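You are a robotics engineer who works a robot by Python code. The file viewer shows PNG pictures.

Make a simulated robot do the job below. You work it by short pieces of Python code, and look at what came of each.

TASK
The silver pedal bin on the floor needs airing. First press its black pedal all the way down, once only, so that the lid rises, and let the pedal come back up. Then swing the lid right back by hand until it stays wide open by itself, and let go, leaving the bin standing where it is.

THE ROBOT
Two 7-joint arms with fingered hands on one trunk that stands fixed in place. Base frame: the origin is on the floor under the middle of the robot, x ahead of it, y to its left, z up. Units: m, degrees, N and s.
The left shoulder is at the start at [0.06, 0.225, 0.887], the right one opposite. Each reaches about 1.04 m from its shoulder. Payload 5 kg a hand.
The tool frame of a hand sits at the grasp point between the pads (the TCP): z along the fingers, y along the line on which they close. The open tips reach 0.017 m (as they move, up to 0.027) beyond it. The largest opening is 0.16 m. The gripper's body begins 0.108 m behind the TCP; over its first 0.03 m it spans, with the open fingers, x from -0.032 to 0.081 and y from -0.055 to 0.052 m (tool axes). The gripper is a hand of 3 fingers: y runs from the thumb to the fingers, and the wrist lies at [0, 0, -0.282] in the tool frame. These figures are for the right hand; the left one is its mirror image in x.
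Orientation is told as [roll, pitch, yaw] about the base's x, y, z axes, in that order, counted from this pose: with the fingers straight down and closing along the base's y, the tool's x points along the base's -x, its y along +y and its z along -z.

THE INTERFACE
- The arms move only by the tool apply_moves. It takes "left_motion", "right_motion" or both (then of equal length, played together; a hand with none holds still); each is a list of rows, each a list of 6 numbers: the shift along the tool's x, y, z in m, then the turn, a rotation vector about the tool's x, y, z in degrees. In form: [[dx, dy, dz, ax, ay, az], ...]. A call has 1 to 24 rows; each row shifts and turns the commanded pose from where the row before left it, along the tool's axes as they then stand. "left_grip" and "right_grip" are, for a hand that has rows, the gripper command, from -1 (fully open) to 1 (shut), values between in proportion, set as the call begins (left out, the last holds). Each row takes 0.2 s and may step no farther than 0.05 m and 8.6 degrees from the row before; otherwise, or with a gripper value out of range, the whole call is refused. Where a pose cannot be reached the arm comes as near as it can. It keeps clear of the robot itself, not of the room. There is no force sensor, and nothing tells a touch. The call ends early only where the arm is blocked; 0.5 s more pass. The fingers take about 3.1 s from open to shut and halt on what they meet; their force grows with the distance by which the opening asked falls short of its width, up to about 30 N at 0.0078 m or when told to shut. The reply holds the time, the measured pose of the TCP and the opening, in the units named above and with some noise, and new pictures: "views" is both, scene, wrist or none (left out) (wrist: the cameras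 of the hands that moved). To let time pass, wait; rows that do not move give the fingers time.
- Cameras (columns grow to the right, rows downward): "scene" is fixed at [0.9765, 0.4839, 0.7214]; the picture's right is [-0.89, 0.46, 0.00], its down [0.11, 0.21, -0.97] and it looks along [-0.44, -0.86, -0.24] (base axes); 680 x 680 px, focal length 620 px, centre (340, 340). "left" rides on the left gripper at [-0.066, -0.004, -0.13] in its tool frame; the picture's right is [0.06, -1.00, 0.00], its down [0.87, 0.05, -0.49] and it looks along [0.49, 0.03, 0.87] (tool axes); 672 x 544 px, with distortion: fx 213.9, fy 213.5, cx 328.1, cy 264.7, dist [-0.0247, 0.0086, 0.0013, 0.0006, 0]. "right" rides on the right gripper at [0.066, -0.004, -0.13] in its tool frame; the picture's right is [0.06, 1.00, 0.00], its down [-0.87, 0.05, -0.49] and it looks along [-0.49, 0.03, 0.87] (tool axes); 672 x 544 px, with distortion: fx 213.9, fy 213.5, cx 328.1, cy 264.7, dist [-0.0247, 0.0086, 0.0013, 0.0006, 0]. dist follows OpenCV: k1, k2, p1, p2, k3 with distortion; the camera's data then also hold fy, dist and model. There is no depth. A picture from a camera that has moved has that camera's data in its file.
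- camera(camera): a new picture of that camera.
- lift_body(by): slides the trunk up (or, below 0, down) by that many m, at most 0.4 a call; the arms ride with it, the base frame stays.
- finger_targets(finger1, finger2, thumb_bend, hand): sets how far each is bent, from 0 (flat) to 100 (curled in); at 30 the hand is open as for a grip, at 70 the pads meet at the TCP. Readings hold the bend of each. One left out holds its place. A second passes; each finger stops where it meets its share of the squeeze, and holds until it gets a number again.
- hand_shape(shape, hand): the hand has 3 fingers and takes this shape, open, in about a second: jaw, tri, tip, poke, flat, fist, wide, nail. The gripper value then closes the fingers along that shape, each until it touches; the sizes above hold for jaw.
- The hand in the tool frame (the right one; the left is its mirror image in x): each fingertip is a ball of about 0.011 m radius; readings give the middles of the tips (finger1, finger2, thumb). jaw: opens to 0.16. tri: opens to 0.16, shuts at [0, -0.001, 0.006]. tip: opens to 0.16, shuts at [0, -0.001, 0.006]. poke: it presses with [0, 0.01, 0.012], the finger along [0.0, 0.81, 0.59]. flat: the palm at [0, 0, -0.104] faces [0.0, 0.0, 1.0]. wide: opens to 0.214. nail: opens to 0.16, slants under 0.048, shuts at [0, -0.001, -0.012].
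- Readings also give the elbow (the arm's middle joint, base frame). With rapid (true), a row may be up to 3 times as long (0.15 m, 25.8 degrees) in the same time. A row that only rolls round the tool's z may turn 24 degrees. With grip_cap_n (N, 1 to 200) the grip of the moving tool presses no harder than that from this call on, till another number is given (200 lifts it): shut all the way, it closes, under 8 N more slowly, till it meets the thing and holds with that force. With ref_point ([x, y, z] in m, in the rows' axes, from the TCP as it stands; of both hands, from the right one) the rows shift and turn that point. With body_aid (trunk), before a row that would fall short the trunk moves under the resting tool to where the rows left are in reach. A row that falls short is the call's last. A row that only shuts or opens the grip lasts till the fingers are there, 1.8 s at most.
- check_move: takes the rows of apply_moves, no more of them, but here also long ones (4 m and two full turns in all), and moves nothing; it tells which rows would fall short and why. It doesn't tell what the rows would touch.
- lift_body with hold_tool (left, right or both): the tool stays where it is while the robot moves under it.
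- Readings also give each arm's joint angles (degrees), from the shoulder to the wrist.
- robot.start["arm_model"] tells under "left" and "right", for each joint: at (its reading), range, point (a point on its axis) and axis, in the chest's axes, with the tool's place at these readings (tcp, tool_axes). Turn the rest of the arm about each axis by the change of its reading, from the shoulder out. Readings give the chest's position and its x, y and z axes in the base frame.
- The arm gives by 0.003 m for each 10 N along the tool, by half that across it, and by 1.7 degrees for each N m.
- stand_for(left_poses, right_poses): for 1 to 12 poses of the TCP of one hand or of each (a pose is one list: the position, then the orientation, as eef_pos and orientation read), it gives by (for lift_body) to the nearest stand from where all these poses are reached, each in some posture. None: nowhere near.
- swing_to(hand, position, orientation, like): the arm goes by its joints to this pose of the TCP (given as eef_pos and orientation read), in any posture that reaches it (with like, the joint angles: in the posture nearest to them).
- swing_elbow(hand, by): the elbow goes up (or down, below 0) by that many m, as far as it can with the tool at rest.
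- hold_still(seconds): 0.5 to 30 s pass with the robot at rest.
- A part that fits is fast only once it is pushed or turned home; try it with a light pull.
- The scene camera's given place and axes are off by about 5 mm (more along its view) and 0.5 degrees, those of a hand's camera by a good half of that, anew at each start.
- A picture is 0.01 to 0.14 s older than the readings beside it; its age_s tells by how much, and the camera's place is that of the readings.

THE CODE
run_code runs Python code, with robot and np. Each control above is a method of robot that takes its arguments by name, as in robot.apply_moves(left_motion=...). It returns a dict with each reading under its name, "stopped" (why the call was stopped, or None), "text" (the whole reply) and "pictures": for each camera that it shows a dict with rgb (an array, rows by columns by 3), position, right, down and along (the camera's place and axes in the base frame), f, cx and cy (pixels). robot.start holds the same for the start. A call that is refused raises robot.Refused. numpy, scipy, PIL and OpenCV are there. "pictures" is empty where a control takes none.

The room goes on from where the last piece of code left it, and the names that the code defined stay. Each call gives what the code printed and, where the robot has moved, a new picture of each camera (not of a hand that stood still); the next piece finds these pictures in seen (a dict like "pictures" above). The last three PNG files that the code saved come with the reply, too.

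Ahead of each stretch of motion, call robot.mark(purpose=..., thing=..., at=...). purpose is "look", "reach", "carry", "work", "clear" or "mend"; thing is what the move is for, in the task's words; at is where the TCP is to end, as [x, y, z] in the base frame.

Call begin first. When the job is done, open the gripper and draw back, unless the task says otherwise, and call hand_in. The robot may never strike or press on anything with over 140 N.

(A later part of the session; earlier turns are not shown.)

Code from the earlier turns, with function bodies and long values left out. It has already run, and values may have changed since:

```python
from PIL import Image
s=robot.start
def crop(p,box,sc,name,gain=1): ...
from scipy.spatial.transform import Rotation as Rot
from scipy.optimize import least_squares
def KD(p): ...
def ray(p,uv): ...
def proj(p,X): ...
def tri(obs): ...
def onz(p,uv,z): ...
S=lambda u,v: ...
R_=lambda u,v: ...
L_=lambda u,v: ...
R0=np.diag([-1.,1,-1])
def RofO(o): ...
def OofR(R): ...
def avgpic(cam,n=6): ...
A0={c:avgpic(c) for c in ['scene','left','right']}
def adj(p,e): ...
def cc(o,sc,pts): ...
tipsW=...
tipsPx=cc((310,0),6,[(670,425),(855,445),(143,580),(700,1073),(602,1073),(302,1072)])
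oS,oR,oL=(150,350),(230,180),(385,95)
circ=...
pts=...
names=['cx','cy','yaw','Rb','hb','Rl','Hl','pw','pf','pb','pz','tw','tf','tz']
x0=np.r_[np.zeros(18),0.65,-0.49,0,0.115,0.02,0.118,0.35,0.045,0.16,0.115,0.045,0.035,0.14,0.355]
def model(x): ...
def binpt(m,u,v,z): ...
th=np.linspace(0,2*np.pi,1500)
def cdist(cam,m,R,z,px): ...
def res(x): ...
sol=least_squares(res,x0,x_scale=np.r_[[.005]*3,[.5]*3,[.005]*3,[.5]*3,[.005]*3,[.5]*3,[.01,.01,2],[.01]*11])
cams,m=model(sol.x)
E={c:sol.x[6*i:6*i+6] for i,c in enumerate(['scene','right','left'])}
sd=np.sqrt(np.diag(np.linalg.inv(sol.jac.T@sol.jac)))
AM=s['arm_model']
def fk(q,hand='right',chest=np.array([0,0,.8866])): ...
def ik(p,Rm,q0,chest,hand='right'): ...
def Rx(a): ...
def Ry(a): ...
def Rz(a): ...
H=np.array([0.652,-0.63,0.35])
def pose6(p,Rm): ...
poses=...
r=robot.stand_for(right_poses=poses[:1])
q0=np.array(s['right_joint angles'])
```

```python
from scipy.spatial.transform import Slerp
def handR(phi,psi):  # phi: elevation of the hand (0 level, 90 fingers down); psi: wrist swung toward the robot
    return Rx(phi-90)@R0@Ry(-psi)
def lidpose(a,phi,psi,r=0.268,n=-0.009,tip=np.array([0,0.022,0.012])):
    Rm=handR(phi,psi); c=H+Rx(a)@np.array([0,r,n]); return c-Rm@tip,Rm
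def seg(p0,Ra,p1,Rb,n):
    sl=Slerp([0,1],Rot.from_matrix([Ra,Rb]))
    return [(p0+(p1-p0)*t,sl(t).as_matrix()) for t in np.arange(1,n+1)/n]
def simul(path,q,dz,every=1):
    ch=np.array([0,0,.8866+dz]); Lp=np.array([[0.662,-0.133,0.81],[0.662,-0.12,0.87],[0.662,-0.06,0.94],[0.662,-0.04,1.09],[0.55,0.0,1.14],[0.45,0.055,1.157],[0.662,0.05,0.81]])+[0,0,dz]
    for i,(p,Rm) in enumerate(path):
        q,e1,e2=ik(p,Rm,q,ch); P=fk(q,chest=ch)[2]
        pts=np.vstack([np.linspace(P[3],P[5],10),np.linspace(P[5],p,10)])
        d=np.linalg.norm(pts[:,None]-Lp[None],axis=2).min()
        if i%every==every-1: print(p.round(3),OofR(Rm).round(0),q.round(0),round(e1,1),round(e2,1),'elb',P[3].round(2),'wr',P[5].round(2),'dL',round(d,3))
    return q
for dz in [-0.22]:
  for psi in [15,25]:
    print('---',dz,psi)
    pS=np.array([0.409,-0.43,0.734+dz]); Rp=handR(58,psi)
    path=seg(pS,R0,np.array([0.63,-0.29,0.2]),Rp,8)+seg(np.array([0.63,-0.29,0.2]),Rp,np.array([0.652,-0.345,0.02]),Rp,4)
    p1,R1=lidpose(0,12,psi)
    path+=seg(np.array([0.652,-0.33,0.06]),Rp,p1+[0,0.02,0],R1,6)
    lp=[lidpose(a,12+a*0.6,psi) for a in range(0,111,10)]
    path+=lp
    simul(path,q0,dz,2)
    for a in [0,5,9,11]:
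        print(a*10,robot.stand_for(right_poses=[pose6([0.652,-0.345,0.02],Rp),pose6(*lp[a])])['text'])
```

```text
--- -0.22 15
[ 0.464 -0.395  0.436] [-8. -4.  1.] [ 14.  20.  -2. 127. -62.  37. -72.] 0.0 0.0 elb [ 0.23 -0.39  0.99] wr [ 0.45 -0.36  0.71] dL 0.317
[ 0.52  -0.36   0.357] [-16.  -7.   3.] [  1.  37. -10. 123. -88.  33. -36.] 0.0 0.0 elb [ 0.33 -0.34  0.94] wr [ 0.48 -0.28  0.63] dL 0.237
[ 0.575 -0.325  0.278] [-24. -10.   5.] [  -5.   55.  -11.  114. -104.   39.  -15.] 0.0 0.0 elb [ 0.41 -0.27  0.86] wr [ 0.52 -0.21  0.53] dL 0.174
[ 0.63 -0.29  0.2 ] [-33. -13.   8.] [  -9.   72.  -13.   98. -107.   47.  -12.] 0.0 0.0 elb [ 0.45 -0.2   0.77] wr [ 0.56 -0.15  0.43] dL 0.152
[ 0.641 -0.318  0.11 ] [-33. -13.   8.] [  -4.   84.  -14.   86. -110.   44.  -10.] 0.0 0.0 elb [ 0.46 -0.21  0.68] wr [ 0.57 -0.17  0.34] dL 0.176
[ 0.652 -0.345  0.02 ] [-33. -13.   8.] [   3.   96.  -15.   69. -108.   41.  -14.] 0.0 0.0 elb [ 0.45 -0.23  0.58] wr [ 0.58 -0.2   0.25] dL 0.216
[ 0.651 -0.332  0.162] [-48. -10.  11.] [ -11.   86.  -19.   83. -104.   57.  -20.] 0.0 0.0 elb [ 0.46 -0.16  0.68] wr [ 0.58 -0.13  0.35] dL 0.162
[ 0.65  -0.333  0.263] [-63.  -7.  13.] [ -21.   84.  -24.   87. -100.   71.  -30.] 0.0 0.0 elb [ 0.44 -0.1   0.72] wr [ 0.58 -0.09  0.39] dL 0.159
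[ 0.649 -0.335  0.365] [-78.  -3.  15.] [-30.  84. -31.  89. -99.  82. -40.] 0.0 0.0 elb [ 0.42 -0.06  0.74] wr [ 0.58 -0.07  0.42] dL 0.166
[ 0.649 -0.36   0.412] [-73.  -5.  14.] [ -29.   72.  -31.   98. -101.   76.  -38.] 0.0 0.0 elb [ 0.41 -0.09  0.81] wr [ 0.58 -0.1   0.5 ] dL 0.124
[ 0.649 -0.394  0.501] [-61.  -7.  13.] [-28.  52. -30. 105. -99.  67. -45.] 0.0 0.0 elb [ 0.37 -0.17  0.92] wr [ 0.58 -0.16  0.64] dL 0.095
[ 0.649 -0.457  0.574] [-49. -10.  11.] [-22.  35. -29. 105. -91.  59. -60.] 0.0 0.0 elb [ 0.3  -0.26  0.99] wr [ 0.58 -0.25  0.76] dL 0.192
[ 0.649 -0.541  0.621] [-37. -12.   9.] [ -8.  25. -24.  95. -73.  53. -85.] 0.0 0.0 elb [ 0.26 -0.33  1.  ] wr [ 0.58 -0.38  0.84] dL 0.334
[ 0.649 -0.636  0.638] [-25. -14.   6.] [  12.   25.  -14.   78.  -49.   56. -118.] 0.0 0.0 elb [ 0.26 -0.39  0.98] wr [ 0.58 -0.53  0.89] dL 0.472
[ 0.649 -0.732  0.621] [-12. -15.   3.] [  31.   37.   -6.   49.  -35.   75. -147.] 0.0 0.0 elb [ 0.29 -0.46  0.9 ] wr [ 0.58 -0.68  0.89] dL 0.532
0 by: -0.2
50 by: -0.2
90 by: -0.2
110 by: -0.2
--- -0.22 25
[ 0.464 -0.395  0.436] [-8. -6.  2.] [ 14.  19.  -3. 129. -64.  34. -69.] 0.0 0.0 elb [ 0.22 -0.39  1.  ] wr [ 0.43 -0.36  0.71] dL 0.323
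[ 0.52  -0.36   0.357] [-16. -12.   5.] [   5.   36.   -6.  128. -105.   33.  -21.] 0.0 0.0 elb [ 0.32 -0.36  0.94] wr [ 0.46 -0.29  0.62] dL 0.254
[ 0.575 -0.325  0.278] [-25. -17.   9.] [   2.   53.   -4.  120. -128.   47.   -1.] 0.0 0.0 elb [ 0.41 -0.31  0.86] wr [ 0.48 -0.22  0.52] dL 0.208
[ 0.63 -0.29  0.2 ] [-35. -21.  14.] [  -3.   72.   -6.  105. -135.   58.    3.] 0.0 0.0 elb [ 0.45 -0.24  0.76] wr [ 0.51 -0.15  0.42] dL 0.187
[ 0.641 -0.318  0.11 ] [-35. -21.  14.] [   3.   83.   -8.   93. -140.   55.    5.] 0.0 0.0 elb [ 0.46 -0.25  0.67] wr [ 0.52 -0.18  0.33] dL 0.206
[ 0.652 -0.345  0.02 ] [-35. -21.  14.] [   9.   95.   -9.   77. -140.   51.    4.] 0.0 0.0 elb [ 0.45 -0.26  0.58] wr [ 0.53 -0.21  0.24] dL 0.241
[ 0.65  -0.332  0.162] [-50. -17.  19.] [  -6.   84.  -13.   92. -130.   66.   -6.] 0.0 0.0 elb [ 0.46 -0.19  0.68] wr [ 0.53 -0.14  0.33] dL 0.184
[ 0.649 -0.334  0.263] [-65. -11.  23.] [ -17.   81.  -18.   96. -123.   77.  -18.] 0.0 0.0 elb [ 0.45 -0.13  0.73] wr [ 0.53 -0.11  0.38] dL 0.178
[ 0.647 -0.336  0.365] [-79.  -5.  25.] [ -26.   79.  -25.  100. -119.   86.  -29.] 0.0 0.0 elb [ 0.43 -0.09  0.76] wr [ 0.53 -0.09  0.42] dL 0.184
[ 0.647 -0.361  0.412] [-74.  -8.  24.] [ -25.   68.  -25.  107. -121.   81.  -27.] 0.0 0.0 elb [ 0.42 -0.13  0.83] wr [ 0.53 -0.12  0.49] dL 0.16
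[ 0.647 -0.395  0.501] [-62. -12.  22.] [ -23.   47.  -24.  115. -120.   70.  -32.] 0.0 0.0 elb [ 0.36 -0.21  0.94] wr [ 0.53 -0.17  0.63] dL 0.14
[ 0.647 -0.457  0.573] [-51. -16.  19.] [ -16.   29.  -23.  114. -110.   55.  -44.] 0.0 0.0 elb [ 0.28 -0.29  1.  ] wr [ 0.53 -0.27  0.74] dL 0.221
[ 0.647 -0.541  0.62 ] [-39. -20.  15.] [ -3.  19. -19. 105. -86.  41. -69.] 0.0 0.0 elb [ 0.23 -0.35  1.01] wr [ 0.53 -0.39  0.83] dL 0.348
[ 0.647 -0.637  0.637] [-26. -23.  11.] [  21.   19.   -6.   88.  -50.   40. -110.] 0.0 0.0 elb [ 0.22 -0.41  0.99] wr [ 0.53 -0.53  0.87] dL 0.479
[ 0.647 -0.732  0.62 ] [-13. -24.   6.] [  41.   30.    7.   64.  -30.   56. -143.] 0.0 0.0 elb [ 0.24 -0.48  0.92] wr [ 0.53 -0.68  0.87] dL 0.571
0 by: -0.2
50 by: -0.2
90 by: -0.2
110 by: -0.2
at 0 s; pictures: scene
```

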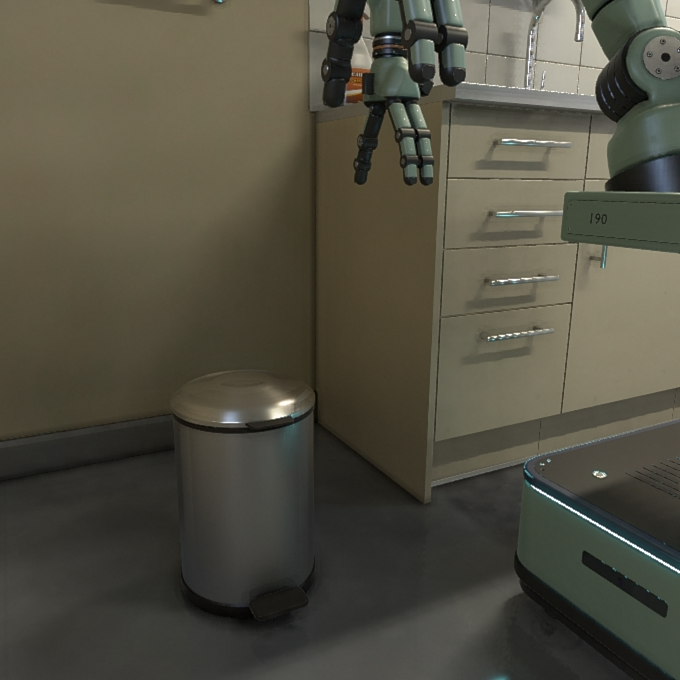

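```python
Rp=handR(60,15)
F1=np.array([0.015,0.011,0.006])
pAbove=np.array([0.648,-0.335,0.095])-Rp@F1
robot.mark(purpose='reach',thing='black pedal of the bin',at=[float(v) for v in pAbove])
r=robot.lift_body(by=-0.21); print(r['text'])
def cur(r,h='right'): return np.array(r[h+'_eef_pos']),RofO(r[h+'_orientation'])
def rows_of(p,Rm,path):
    rows=[]
    for p2,R2 in path:
        rows.append([float(v) for v in np.r_[Rm.T@(p2-p),np.degrees(Rot.from_matrix(Rm.T@R2).as_rotvec())]]); p,Rm=p2,R2
    return rows
def bez(P,Ra,Rb,n,ease=True):
    P=np.array(P); from math import comb
    k=len(P)-1; T=np.linspace(0,1,400)
    C=sum(comb(k,i)*((1-T)**(k-i)*T**i)[:,None]*P[i] for i in range(k+1))
    L=np.r_[0,np.cumsum(np.linalg.norm(np.diff(C,axis=0),axis=1))]; L/=L[-1]
    u=np.arange(1,n+1)/n
    if ease: u=0.5*u+0.5*(3*u**2-2*u**3)
    sl=Slerp([0,1],Rot.from_matrix([Ra,Rb]))
    return [(np.array([np.interp(t,L,C[:,j]) for j in range(3)]),sl(min(t,1)).as_matrix()) for t in u]
pc,Rc=cur(r)
path=bez([pc,[0.48,-0.29,0.40],[0.64,-0.29,0.24],pAbove],Rc,Rp,19)
def binclear(X):
    rr=np.hypot(X[:,0]-m['cx'],X[:,1]-m['cy'])-0.127; dz=X[:,2]-0.385
    d=np.where(dz>0,np.hypot(np.maximum(rr,0),dz),rr)
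    t=np.linalg.norm(np.maximum(np.abs(X-[0.652,-0.365,0.354])-[0.035,0.011,0.003],0),axis=1)
    return np.minimum(d,t)
for i,(p,Rm) in enumerate(path):
    op=0.012+0.08*max(0,1-i/15.5)
    pts_=np.array([[0,-op-.011,0.006],[0,-op-.011,-0.03],[0,-0.06,-0.11],[-0.035,-0.055,-0.12],[-0.035,-0.055,-0.17],[0,-0.05,-0.28]])
    print(i,p.round(3),binclear(p+pts_@Rm.T).min().round(3))
rows=rows_of(pc,Rc,path); print(np.linalg.norm(np.array(rows)[:,:3],axis=1))
print(robot.check_move(right_motion=rows)['text'])
```

```text
time_s: 3.1
left_eef_pos: [0.6637, -0.0429, 0.6061]
left_orientation: [0.0, 0.1, 0.0]
left_width: 0.1599
left_shape: jaw
left_bend: [30.0, 30.0, 30.0]
left_fingertips: [[-0.0157, 0.0913, 0.0058], [0.0144, 0.0912, 0.0055], [0.0004, -0.0921, 0.0046]]
left_joint angles: [-38.0, 54.6, -21.0, 60.5, -27.7, 89.7, 88.1]
left_elbow: [0.3441, 0.1026, 0.9388]
right_eef_pos: [0.4095, -0.4308, 0.5248]
right_orientation: [0.0, 0.0, 0.0]
right_width: 0.1601
right_shape: jaw
right_bend: [30.0, 30.0, 30.0]
right_fingertips: [[0.0154, 0.0903, 0.0073], [-0.0158, 0.0897, 0.0073], [0.0, -0.092, 0.0048]]
right_joint angles: [25.6, 7.1, 2.7, 124.1, -41.0, 51.5, -107.4]
right_elbow: [0.1407, -0.3915, 1.0366]
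trunk travel left (down, up): [-0.065, 0.525]
chest position: [-0.001, 0.0005, 0.6787]
chest axes: [[1.0, 0.0, -0.0002], [0.0, 1.0, 0.0002], [0.0002, -0.0002, 1.0]]
0 [ 0.415 -0.42   0.515] 0.167
1 [ 0.423 -0.407  0.502] 0.153
2 [ 0.433 -0.393  0.487] 0.136
3 [ 0.445 -0.378  0.468] 0.118
4 [ 0.459 -0.364  0.448] 0.098
5 [ 0.476 -0.35   0.426] 0.077
6 [ 0.493 -0.338  0.402] 0.058
7 [ 0.512 -0.328  0.376] 0.046
8 [ 0.532 -0.32   0.349] 0.039
9 [ 0.552 -0.314  0.322] 0.035
10 [ 0.572 -0.311  0.294] 0.031
11 [ 0.59  -0.31   0.266] 0.029
12 [ 0.607 -0.31   0.238] 0.027
13 [ 0.623 -0.313  0.212] 0.026
14 [ 0.635 -0.317  0.187] 0.025
15 [ 0.646 -0.323  0.163] 0.024
16 [ 0.653 -0.328  0.142] 0.02
17 [ 0.658 -0.334  0.124] 0.015
18 [ 0.661 -0.34   0.109] 0.01
[0.0159 0.0198 0.0232 0.0262 0.0287 0.0308 0.0324 0.0335 0.0342 0.0344 0.0342 0.0335 0.0324 0.0308 0.0287 0.0262 0.0232 0.0198 0.0159]
every row is in reach
right fingertips at the last pose, as now bent (base frame): [[0.648, -0.266, 0.055], [0.677, -0.262, 0.061], [0.662, -0.42, 0.151]]
at 3 s; pictures: scene, right, left
```

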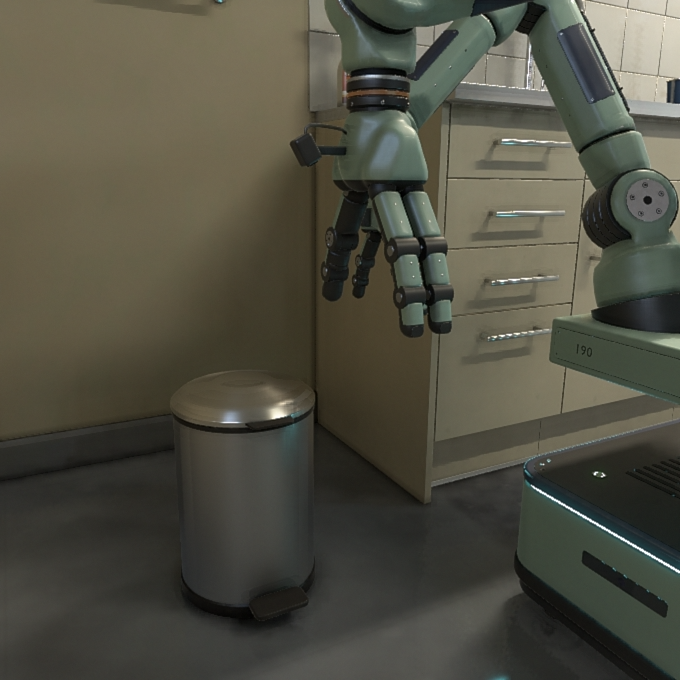

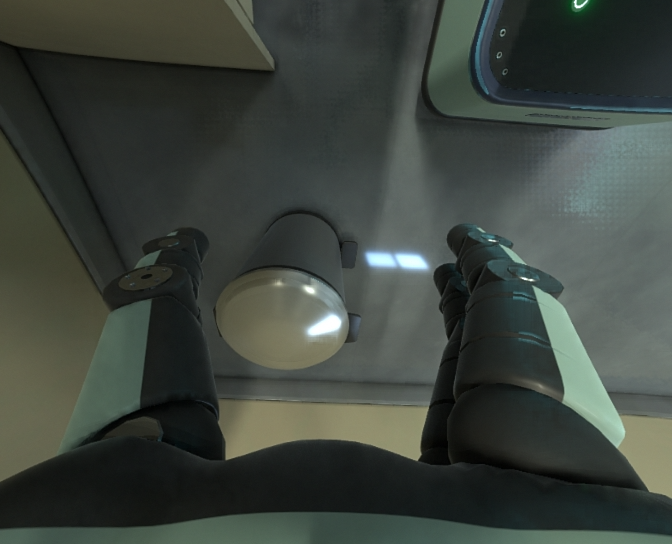

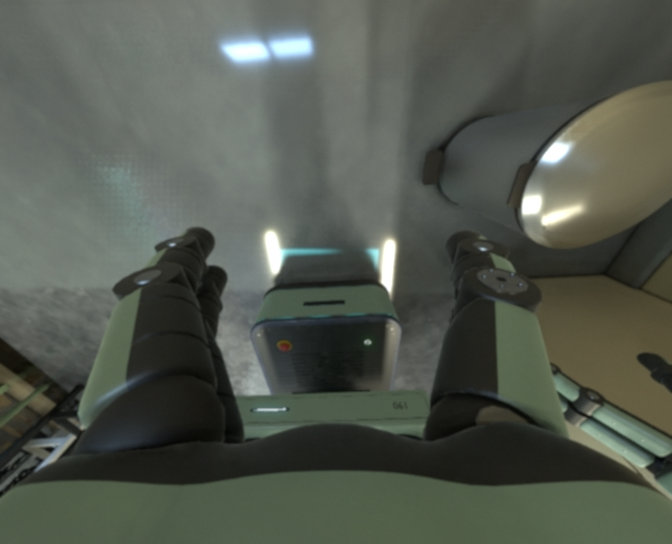

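```python
from PIL import ImageDraw
A1={c:avgpic(c,4) for c in ['scene','left','right']}
def overlay(p,cam,box,sc,name,lines,gain=1.6,dots=[]):
    q=adj(p,E[cam]); a=(255*np.clip((p['rgb']/255.)**(1/gain),0,1)).astype(np.uint8)
    im=Image.fromarray(a).crop(box); im=im.resize((im.width*sc,im.height*sc),Image.BICUBIC); d=ImageDraw.Draw(im)
    for L in lines:
        uv=(proj(q,np.array(L))+.5-np.array(box[:2]))*sc; d.line([tuple(x) for x in uv],fill=(255,0,0),width=1)
    for X in dots:
        u,v=(proj(q,np.array(X))[0]+.5-np.array(box[:2]))*sc; d.ellipse([u-3,v-3,u+3,v+3],fill=(0,255,0))
    im.save(name)
def binlines(m):
    t=np.linspace(0,2*np.pi,90)
    c=lambda R,z:np.stack([m['cx']+R*np.cos(t),m['cy']+R*np.sin(t),z+0*t],1)
    rect=lambda w,a,b,z:[binpt(m,w,a,z),binpt(m,w,b,z),binpt(m,-w,b,z),binpt(m,-w,a,z)]
    return [c(m['Rb'],0),c(m['Rl'],m['Hl']+.003),rect(m['pw'],m['pb'],m['pf'],m['pz']),rect(m['tw'],.122,m['tf'],m['tz'])]
overlay(A1['right'],'right',(205,200,375,380),6,'a.png',binlines(m))
overlay(A1['left'],'left',(410,70,672,260),5,'b.png',binlines(m))
overlay(A1['scene'],'scene',(150,350,350,640),4,'c.png',binlines(m))
```

```text
at 3 s; pictures: a.png, b.png, c.png
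```

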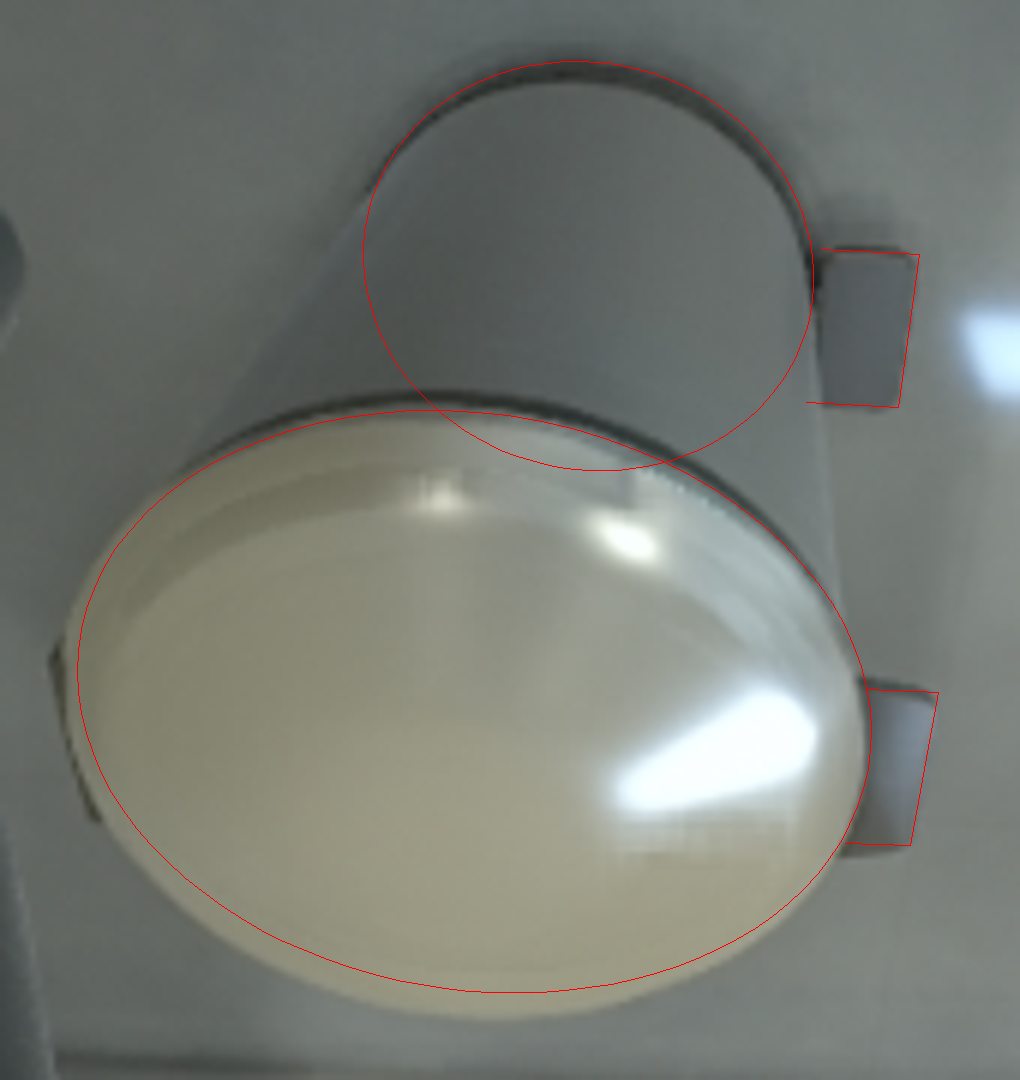

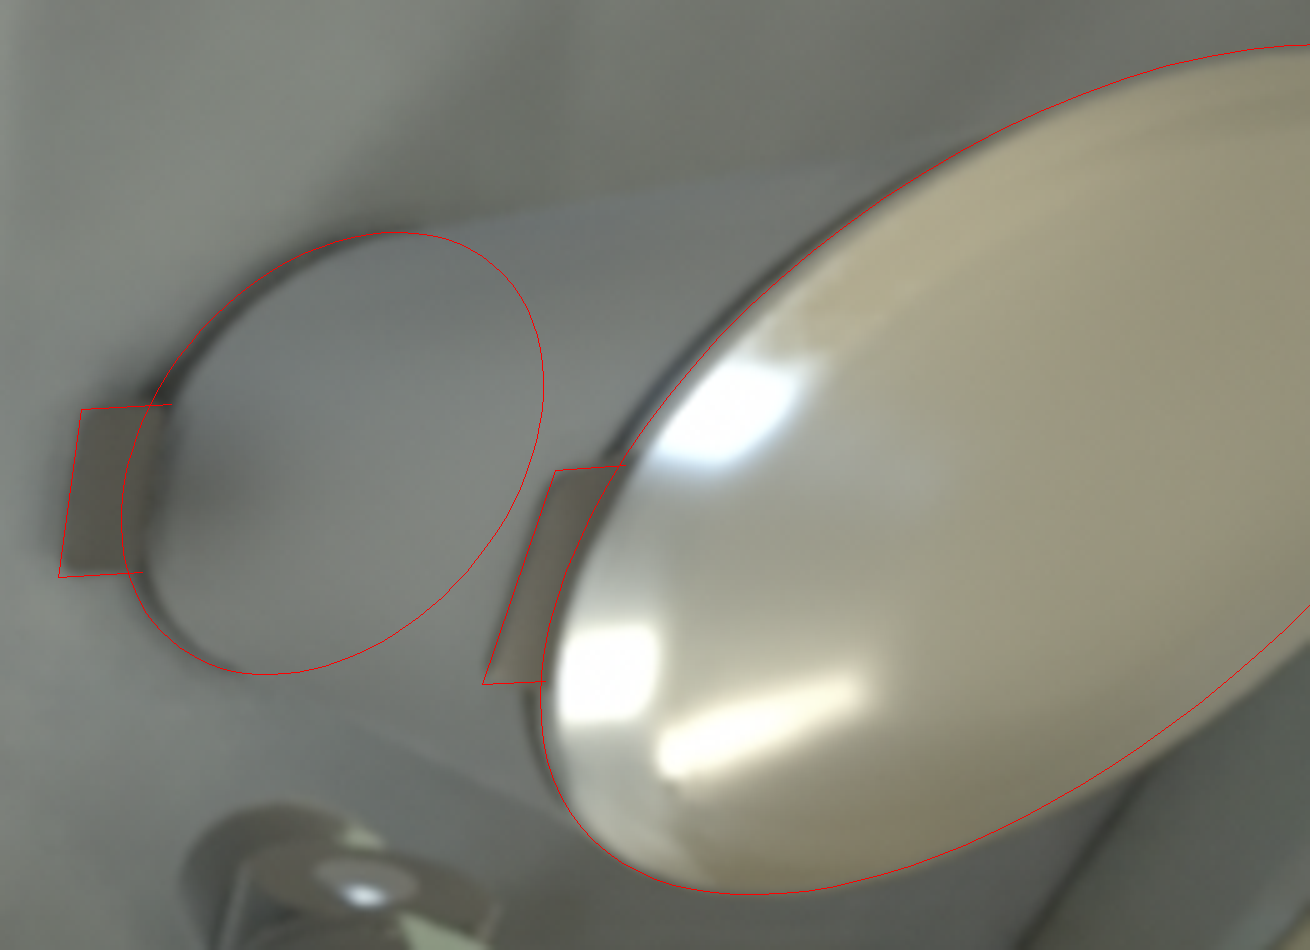

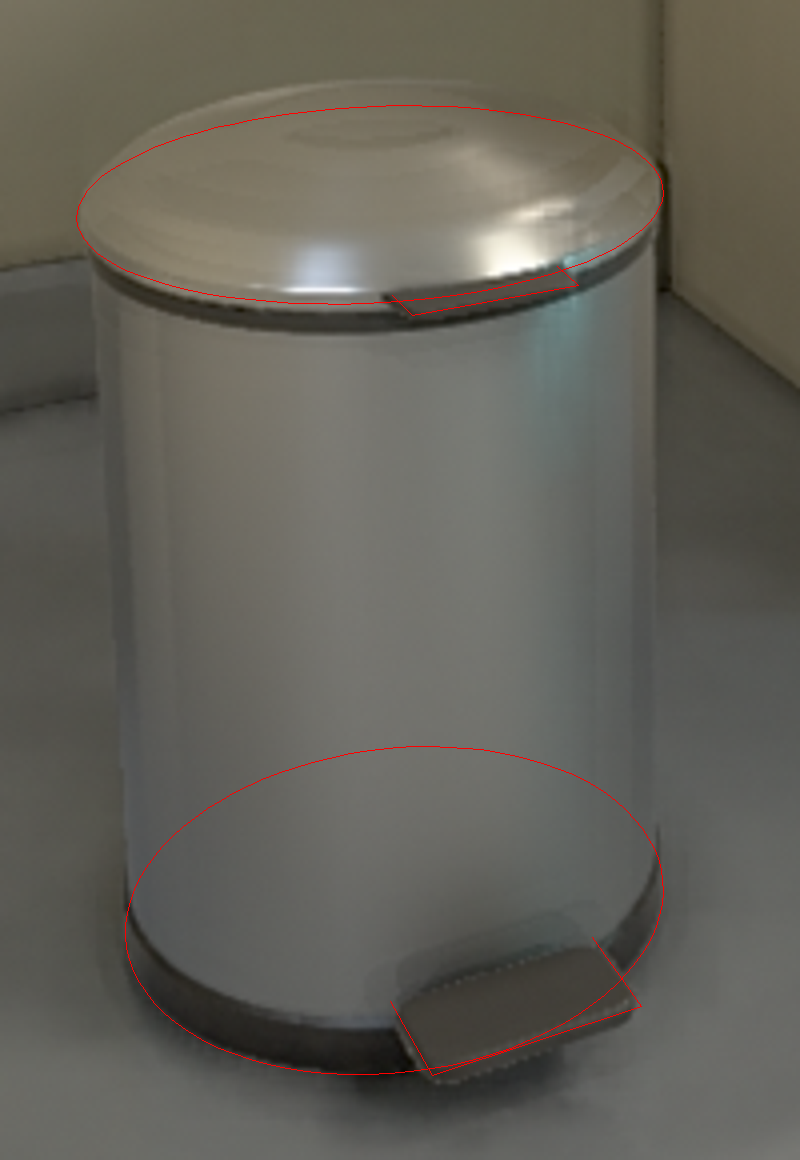

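```python
pAbove=np.array([0.648,-0.331,0.085])-Rp@F1
path=bez([pc,[0.47,-0.27,0.42],[0.64,-0.275,0.24],pAbove],Rc,Rp,20)
CMD=[pc,Rc]
def go(path,grip=None,check=True,**kw):
    global CMD,last
    rows=rows_of(CMD[0],CMD[1],path)
    if check:
        t=robot.check_move(right_motion=rows)['text']
        if 'every row is in reach' not in t: print(t); return None
    if grip is not None: kw['right_grip']=grip
    r=robot.apply_moves(right_motion=rows,**kw); CMD=[path[-1][0].copy(),path[-1][1].copy()]; last=r
    p,Rm=cur(r)
    print('t',r['time_s'],'stopped',r['stopped'],'pos',p,'err',(p-CMD[0]).round(4),'rot err',np.degrees(Rot.from_matrix(Rm@CMD[1].T).as_rotvec()).round(1))
    print(' tips',(p+np.array(r['right_fingertips'])@Rm.T).round(4).tolist(),'tool',r['right_fingertips'],'w',r['right_width'],r['right_bend'])
    print(' q',r['right_joint angles'],'elbow',r['right_elbow'],'chest',r['chest position'])
    return r
robot.mark(purpose='reach',thing='black pedal of the bin',at=[float(v) for v in pAbove])
r=go(path,grip=1)
print(r['text'])
```

```text
t 7.6 stopped None pos [ 0.6599 -0.3331  0.0983] err [-0.001   0.0026 -0.0006] rot err [ 0.2 -0.  -0.2]
 tips [[0.6476, -0.3109, 0.0747], [0.6761, -0.3066, 0.0807], [0.661, -0.3676, 0.1132]] tool [[0.0144, 0.0309, 0.0059], [-0.015, 0.0318, 0.0061], [-0.0001, -0.0373, 0.0044]] w 0.0463 [60.0, 60.0, 57.0]
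 q [-1.9, 86.4, -16.7, 79.9, -104.6, 37.5, -12.4] elbow [0.4631, -0.2189, 0.667] chest [0.0002, -0.0004, 0.6772]
time_s: 7.6
left_eef_pos: [0.6637, -0.0426, 0.6059]
left_orientation: [0.0, 0.1, 0.0]
left_width: 0.1599
left_shape: jaw
left_bend: [30.0, 30.0, 30.0]
left_fingertips: [[-0.0157, 0.0913, 0.0058], [0.0144, 0.0912, 0.0055], [0.0004, -0.0921, 0.0046]]
left_joint angles: [-38.0, 54.6, -21.0, 60.4, -27.8, 89.8, 88.1]
left_elbow: [0.3421, 0.1023, 0.938]
right_eef_pos: [0.6599, -0.3331, 0.0983]
right_orientation: [-30.7, -13.0, 7.4]
right_width: 0.0463
right_shape: jaw
right_bend: [60.0, 60.0, 57.0]
right_fingertips: [[0.0144, 0.0309, 0.0059], [-0.015, 0.0318, 0.0061], [-0.0001, -0.0373, 0.0044]]
right_joint angles: [-1.9, 86.4, -16.7, 79.9, -104.6, 37.5, -12.4]
right_elbow: [0.4631, -0.2189, 0.667]
right joints allow a turn about the tool's z of: [220.0, -160.0]
trunk travel left (down, up): [-0.065, 0.525]
chest position: [0.0002, -0.0004, 0.6772]
chest axes: [[1.0, 0.0002, -0.0001], [-0.0002, 1.0, 0.0], [0.0001, 0.0, 1.0]]
at 8 s; pictures: scene, right
```

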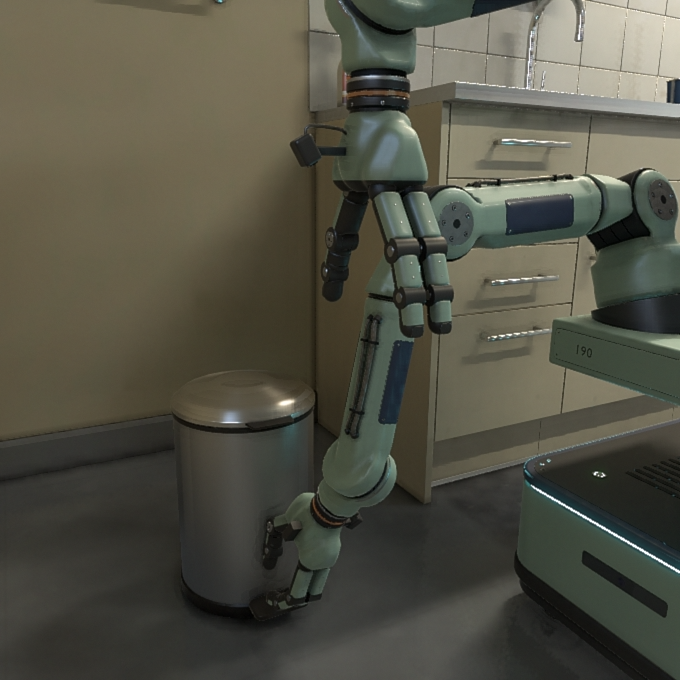

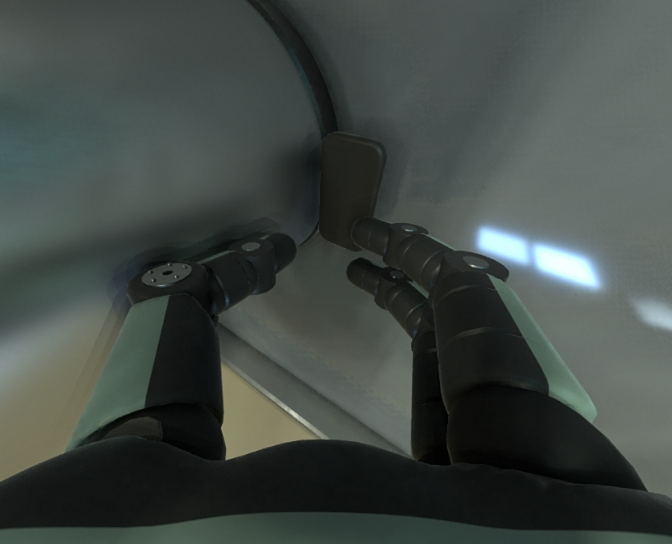

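```python
rr=robot.camera(camera='right'); print(rr['text'])
A2={c:avgpic(c,4) for c in ['scene','left','right']}
overlay(A2['right'],'right',(60,0,560,400),2,'a.png',binlines(m),gain=2)
overlay(A2['left'],'left',(380,70,672,300),4,'b.png',binlines(m))
overlay(A2['scene'],'scene',(150,350,400,640),4,'c.png',binlines(m),gain=1.9)
```

```text
taken
at 9 s; pictures: a.png, b.png, c.png
```

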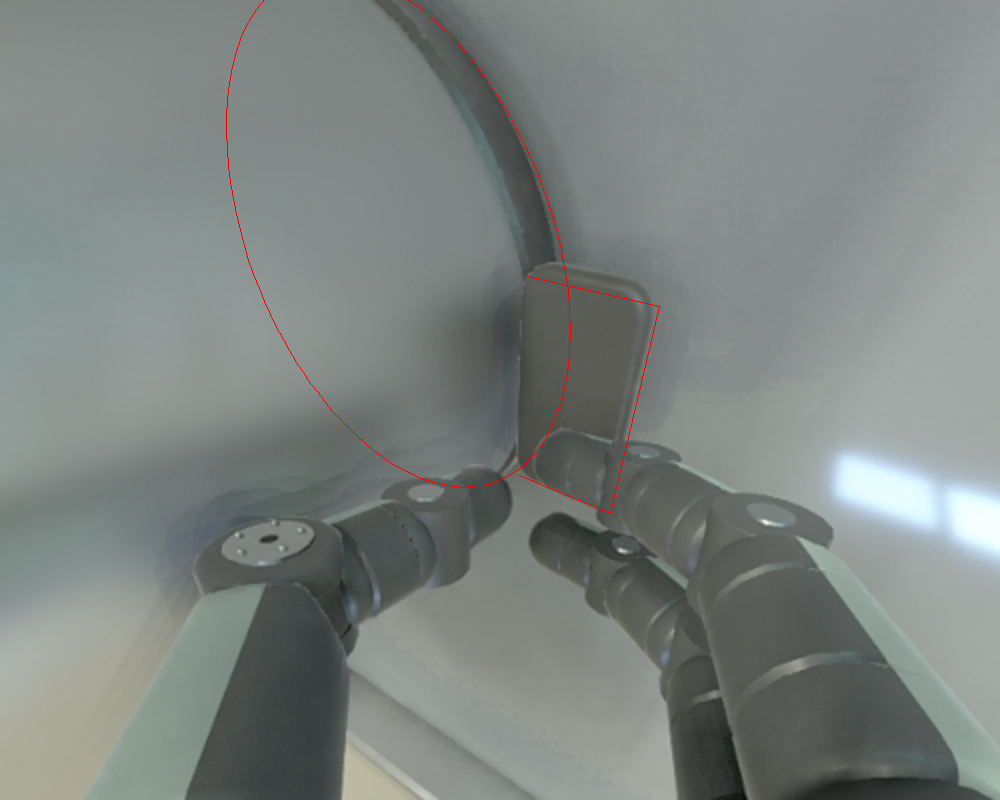

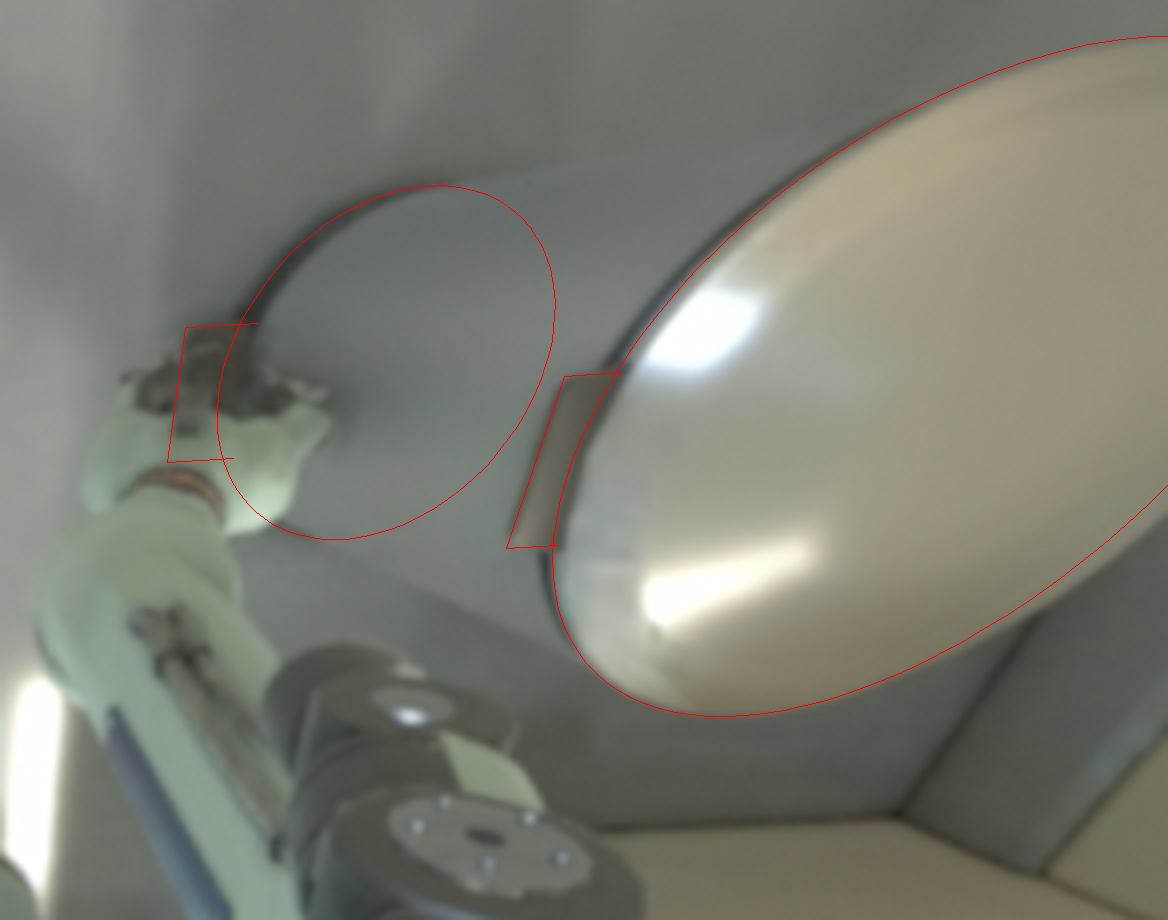

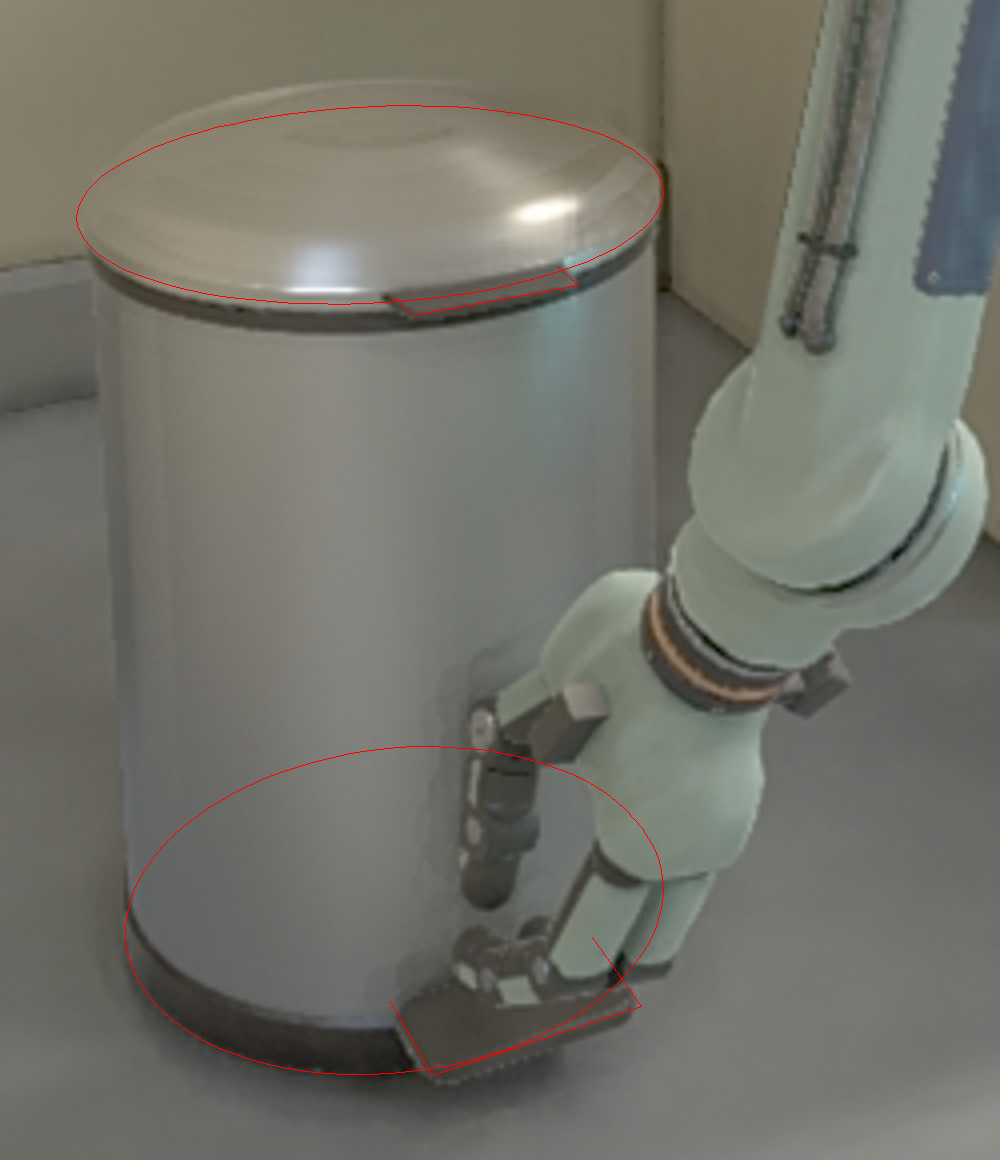

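```python
r=robot.hold_still(seconds=0.5); print(r['text'])
A2={c:avgpic(c,3) for c in ['scene','right']}
p,Rm=cur(r)
tips=p+np.array(r['right_fingertips'])@Rm.T; print(tips)
overlay(A2['right'],'right',(130,110,530,340),3,'a.png',binlines(m),gain=2,dots=tips)
overlay(A2['scene'],'scene',(230,470,380,640),7,'c.png',binlines(m),gain=1.9,dots=tips)
d=np.abs(A2['scene']['rgb']-A1['scene']['rgb']).mean(2)
Image.fromarray(np.clip(d*10,0,255).astype(np.uint8)).crop((150,350,400,640)).resize((750,870)).save('b.png')
```

```text
time_s: 9.6
left_eef_pos: [0.6637, -0.0428, 0.6057]
left_orientation: [0.0, 0.1, 0.0]
left_width: 0.1599
left_shape: jaw
left_bend: [30.0, 30.0, 30.0]
left_fingertips: [[-0.0157, 0.0913, 0.0058], [0.0144, 0.0912, 0.0055], [0.0004, -0.0921, 0.0046]]
left_joint angles: [-38.0, 54.6, -21.0, 60.4, -27.8, 89.9, 88.1]
left_elbow: [0.3421, 0.1023, 0.938]
right_eef_pos: [0.6599, -0.3331, 0.0984]
right_orientation: [-30.6, -13.0, 7.5]
right_width: 0.0
right_shape: jaw
right_bend: [71.0, 71.0, 70.0]
right_fingertips: [[0.0151, 0.0075, 0.0058], [-0.0157, 0.0076, 0.0057], [-0.0002, -0.0112, 0.0053]]
right_joint angles: [-1.9, 86.3, -16.7, 80.0, -104.8, 37.4, -12.2]
right_elbow: [0.4631, -0.2189, 0.667]
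trunk travel left (down, up): [-0.065, 0.525]
chest position: [0.0003, -0.0005, 0.6772]
chest axes: [[1.0, 0.0, -0.0001], [0.0, 1.0, 0.0001], [0.0001, -0.0001, 1.0]]
[[ 0.6468 -0.3313  0.0864]
 [ 0.6765 -0.3272  0.0934]
 [ 0.6614 -0.3453  0.0996]]
at 10 s; pictures: scene, right, a.png, c.png, b.png
```

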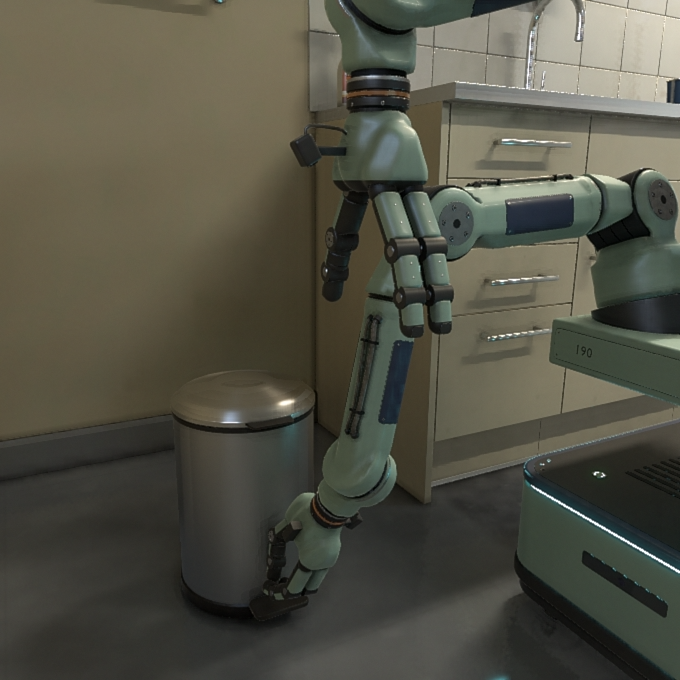

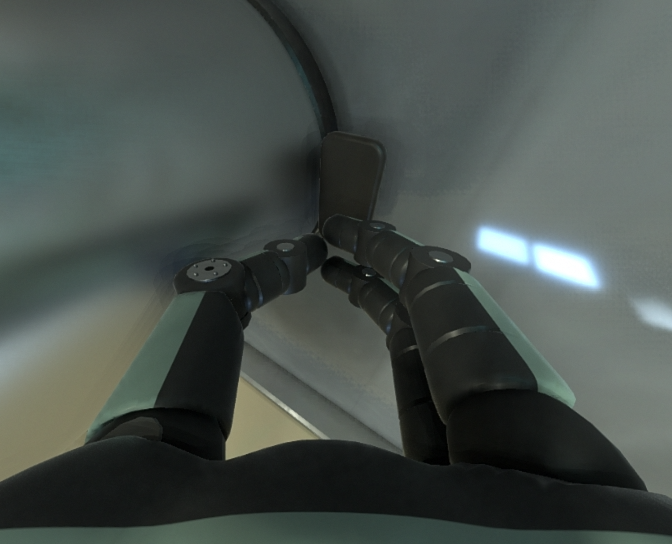

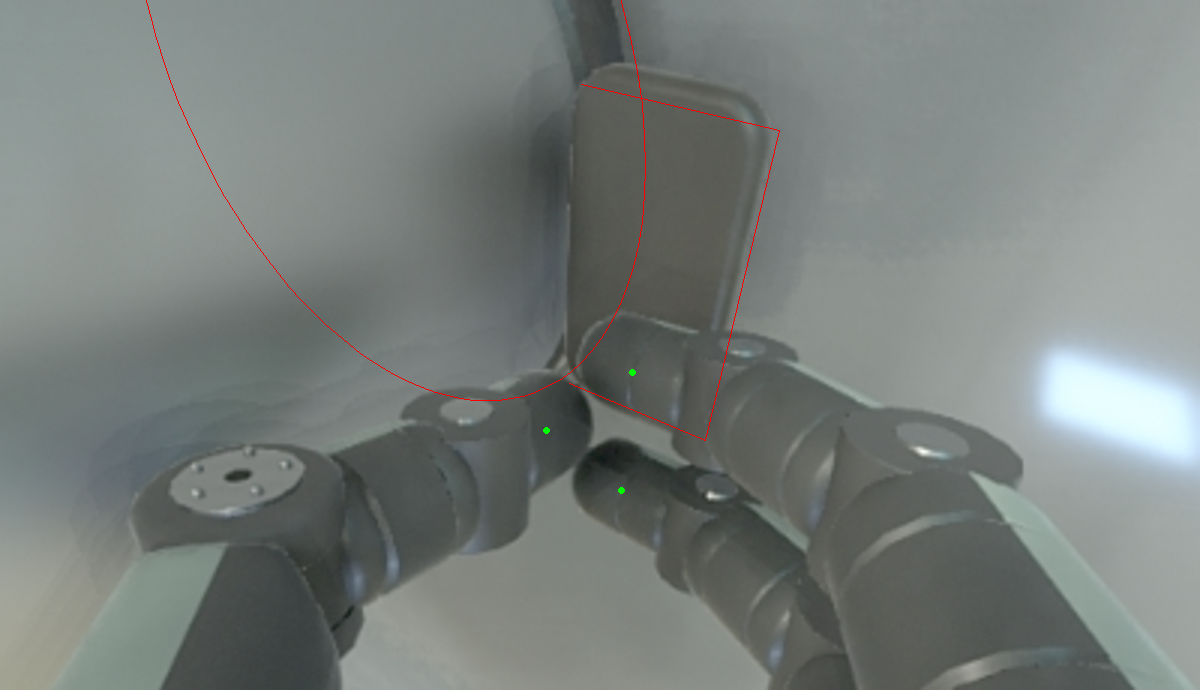

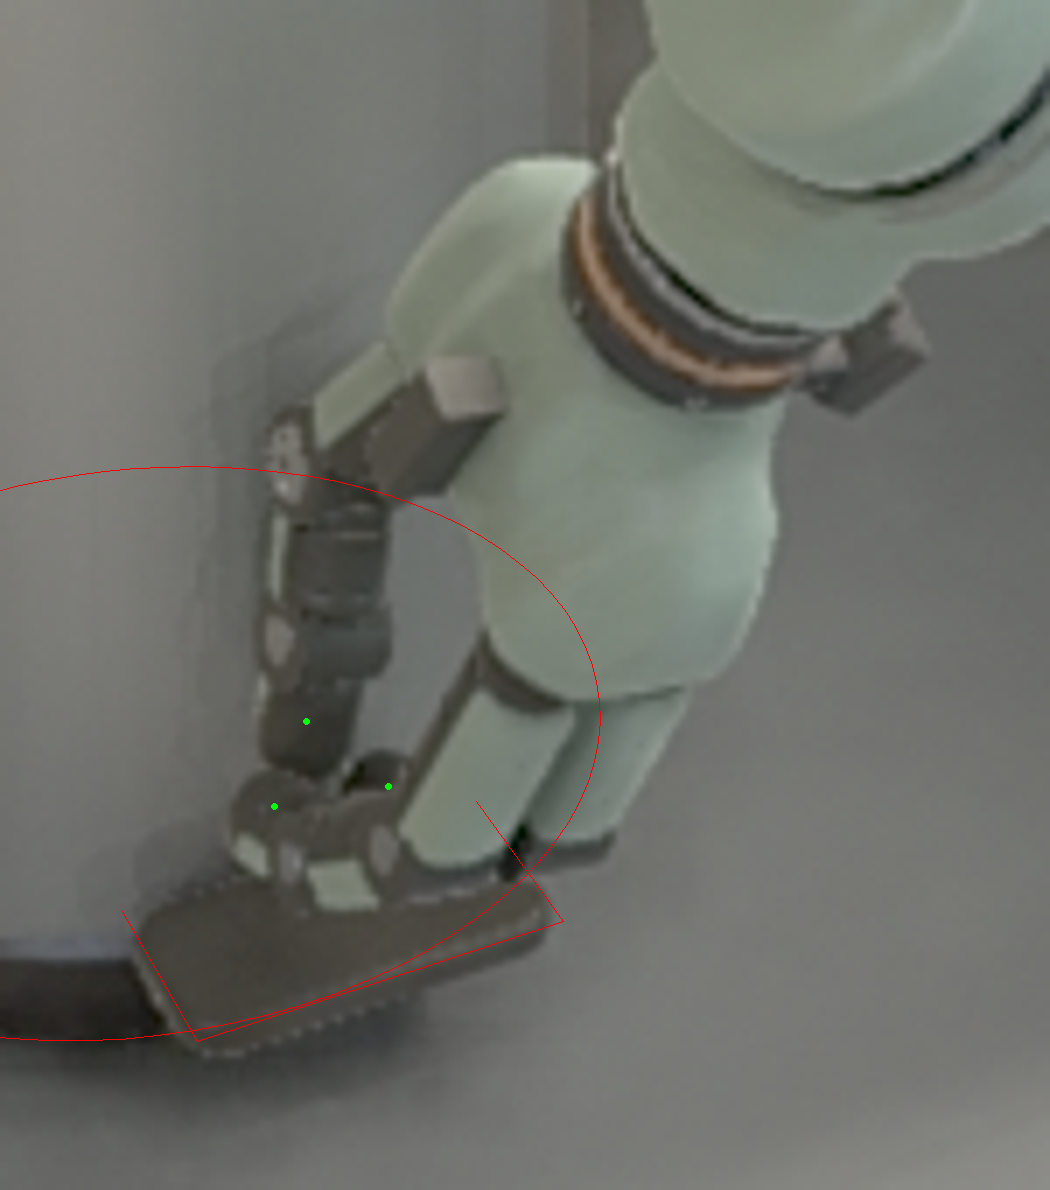

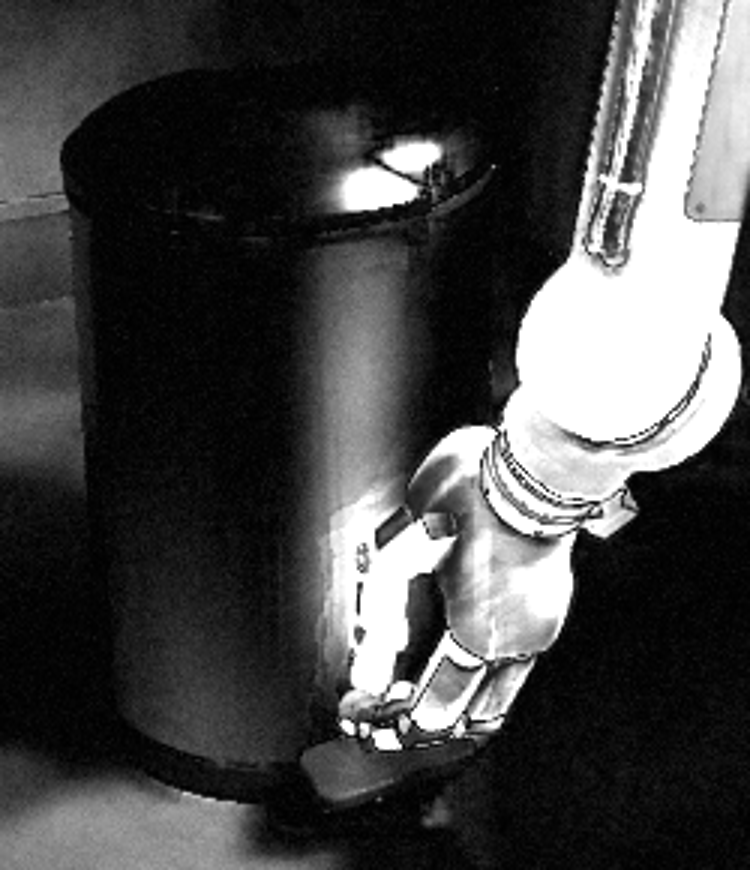

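```python
def toolpt(pic,r,uv,x):
    p,Rm=cur(r); o,d=ray(adj(pic,E['right']),np.array(uv,float)); o=Rm.T@(o-p); d=Rm.T@d
    return (o+d*(x-o[0])/d[0]).round(4)
c3=lambda u,v:(130+u/3-.5,110+v/3-.5)
for nm,uv,x in [('th j2',c3(238,476),.015),('th j3',c3(467,410),.013),('th j2 outer',c3(130,515),.013),('f1 j2',c3(932,440),.029),('f1 j2 outer',c3(1022,470),.028),('f1 j3',c3(742,347),.028),('f1 j3 outer',c3(798,355),.027),('f2 j3',c3(716,487),-.002)]:
    t=toolpt(A2['right'],r,uv,x); print(nm,t,(p+Rm@t).round(4))
for nm,uv,x in [('th j2',(167,272),.015),('th j3',(252,246),.013),('f1 j2',(475,262),.029),('f1 j3',(408,228),.028)]:
    print('mid',nm,toolpt(A2['right'],r,uv,x))
for nm,uv,x in [('th j2',(140,280),.015),('th j3',(168,242),.013),('f1 j2',(520,273),.029),('f1 j3',(489,236),.028)]:
    print('open',nm,toolpt(A2['right'],r,uv,x))
# pedal corners from scene + this view
sc=adj(A0['scene'],E['scene']); rc=adj(A2['right'],E['right'])
print(tri([(sc,cc((230,570),10,[(765,298)])[0]),(rc,np.array(c3(752,122)))]))
for uv in [c3(760,160),c3(722,320),c3(572,150),c3(570,340),c3(620,85),c3(720,103)]: print(onz(rc,np.array(uv),0.043))
```

```text
th j2 [ 0.015  -0.0547 -0.0452] [ 0.6337 -0.3608  0.1601]
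th j3 [ 0.013  -0.0258 -0.0137] [ 0.6438 -0.3506  0.1198]
th j2 outer [ 0.013  -0.0662 -0.0537] [ 0.6334 -0.3665  0.1733]
f1 j2 [ 0.029   0.0454 -0.0487] [ 0.6194 -0.274   0.1102]
f1 j2 outer [ 0.028   0.0555 -0.0543] [ 0.6189 -0.2624  0.1101]
f1 j3 [ 0.028   0.0264 -0.0107] [ 0.6301 -0.3086  0.088 ]
f1 j3 outer [ 0.027   0.0375 -0.0105] [ 0.6311 -0.2989  0.0825]
f2 j3 [-0.002   0.0256 -0.0131] [ 0.6585 -0.3043  0.0971]
mid th j2 [ 0.015  -0.0704 -0.05  ]
mid th j3 [ 0.013  -0.0445 -0.0158]
mid f1 j2 [ 0.029   0.0583 -0.0523]
mid f1 j3 [ 0.028   0.044  -0.0123]
open th j2 [ 0.015  -0.0769 -0.0567]
open th j3 [ 0.013  -0.0923 -0.0162]
open f1 j2 [ 0.029   0.0717 -0.0594]
open f1 j3 [ 0.028   0.0885 -0.0172]
(array([ 0.6073, -0.3324,  0.038 ]), [array([0.9, 0.6]), array([-2.2,  1.7])])
[ 0.6118 -0.3259  0.043 ]
[ 0.6536 -0.3264  0.043 ]
[ 0.6206 -0.3754  0.043 ]
[ 0.6786 -0.3739  0.043 ]
[ 0.6032 -0.3628  0.043 ]
[ 0.6023 -0.3376  0.043 ]
at 10 s; pictures: none, as the robot has not moved
```

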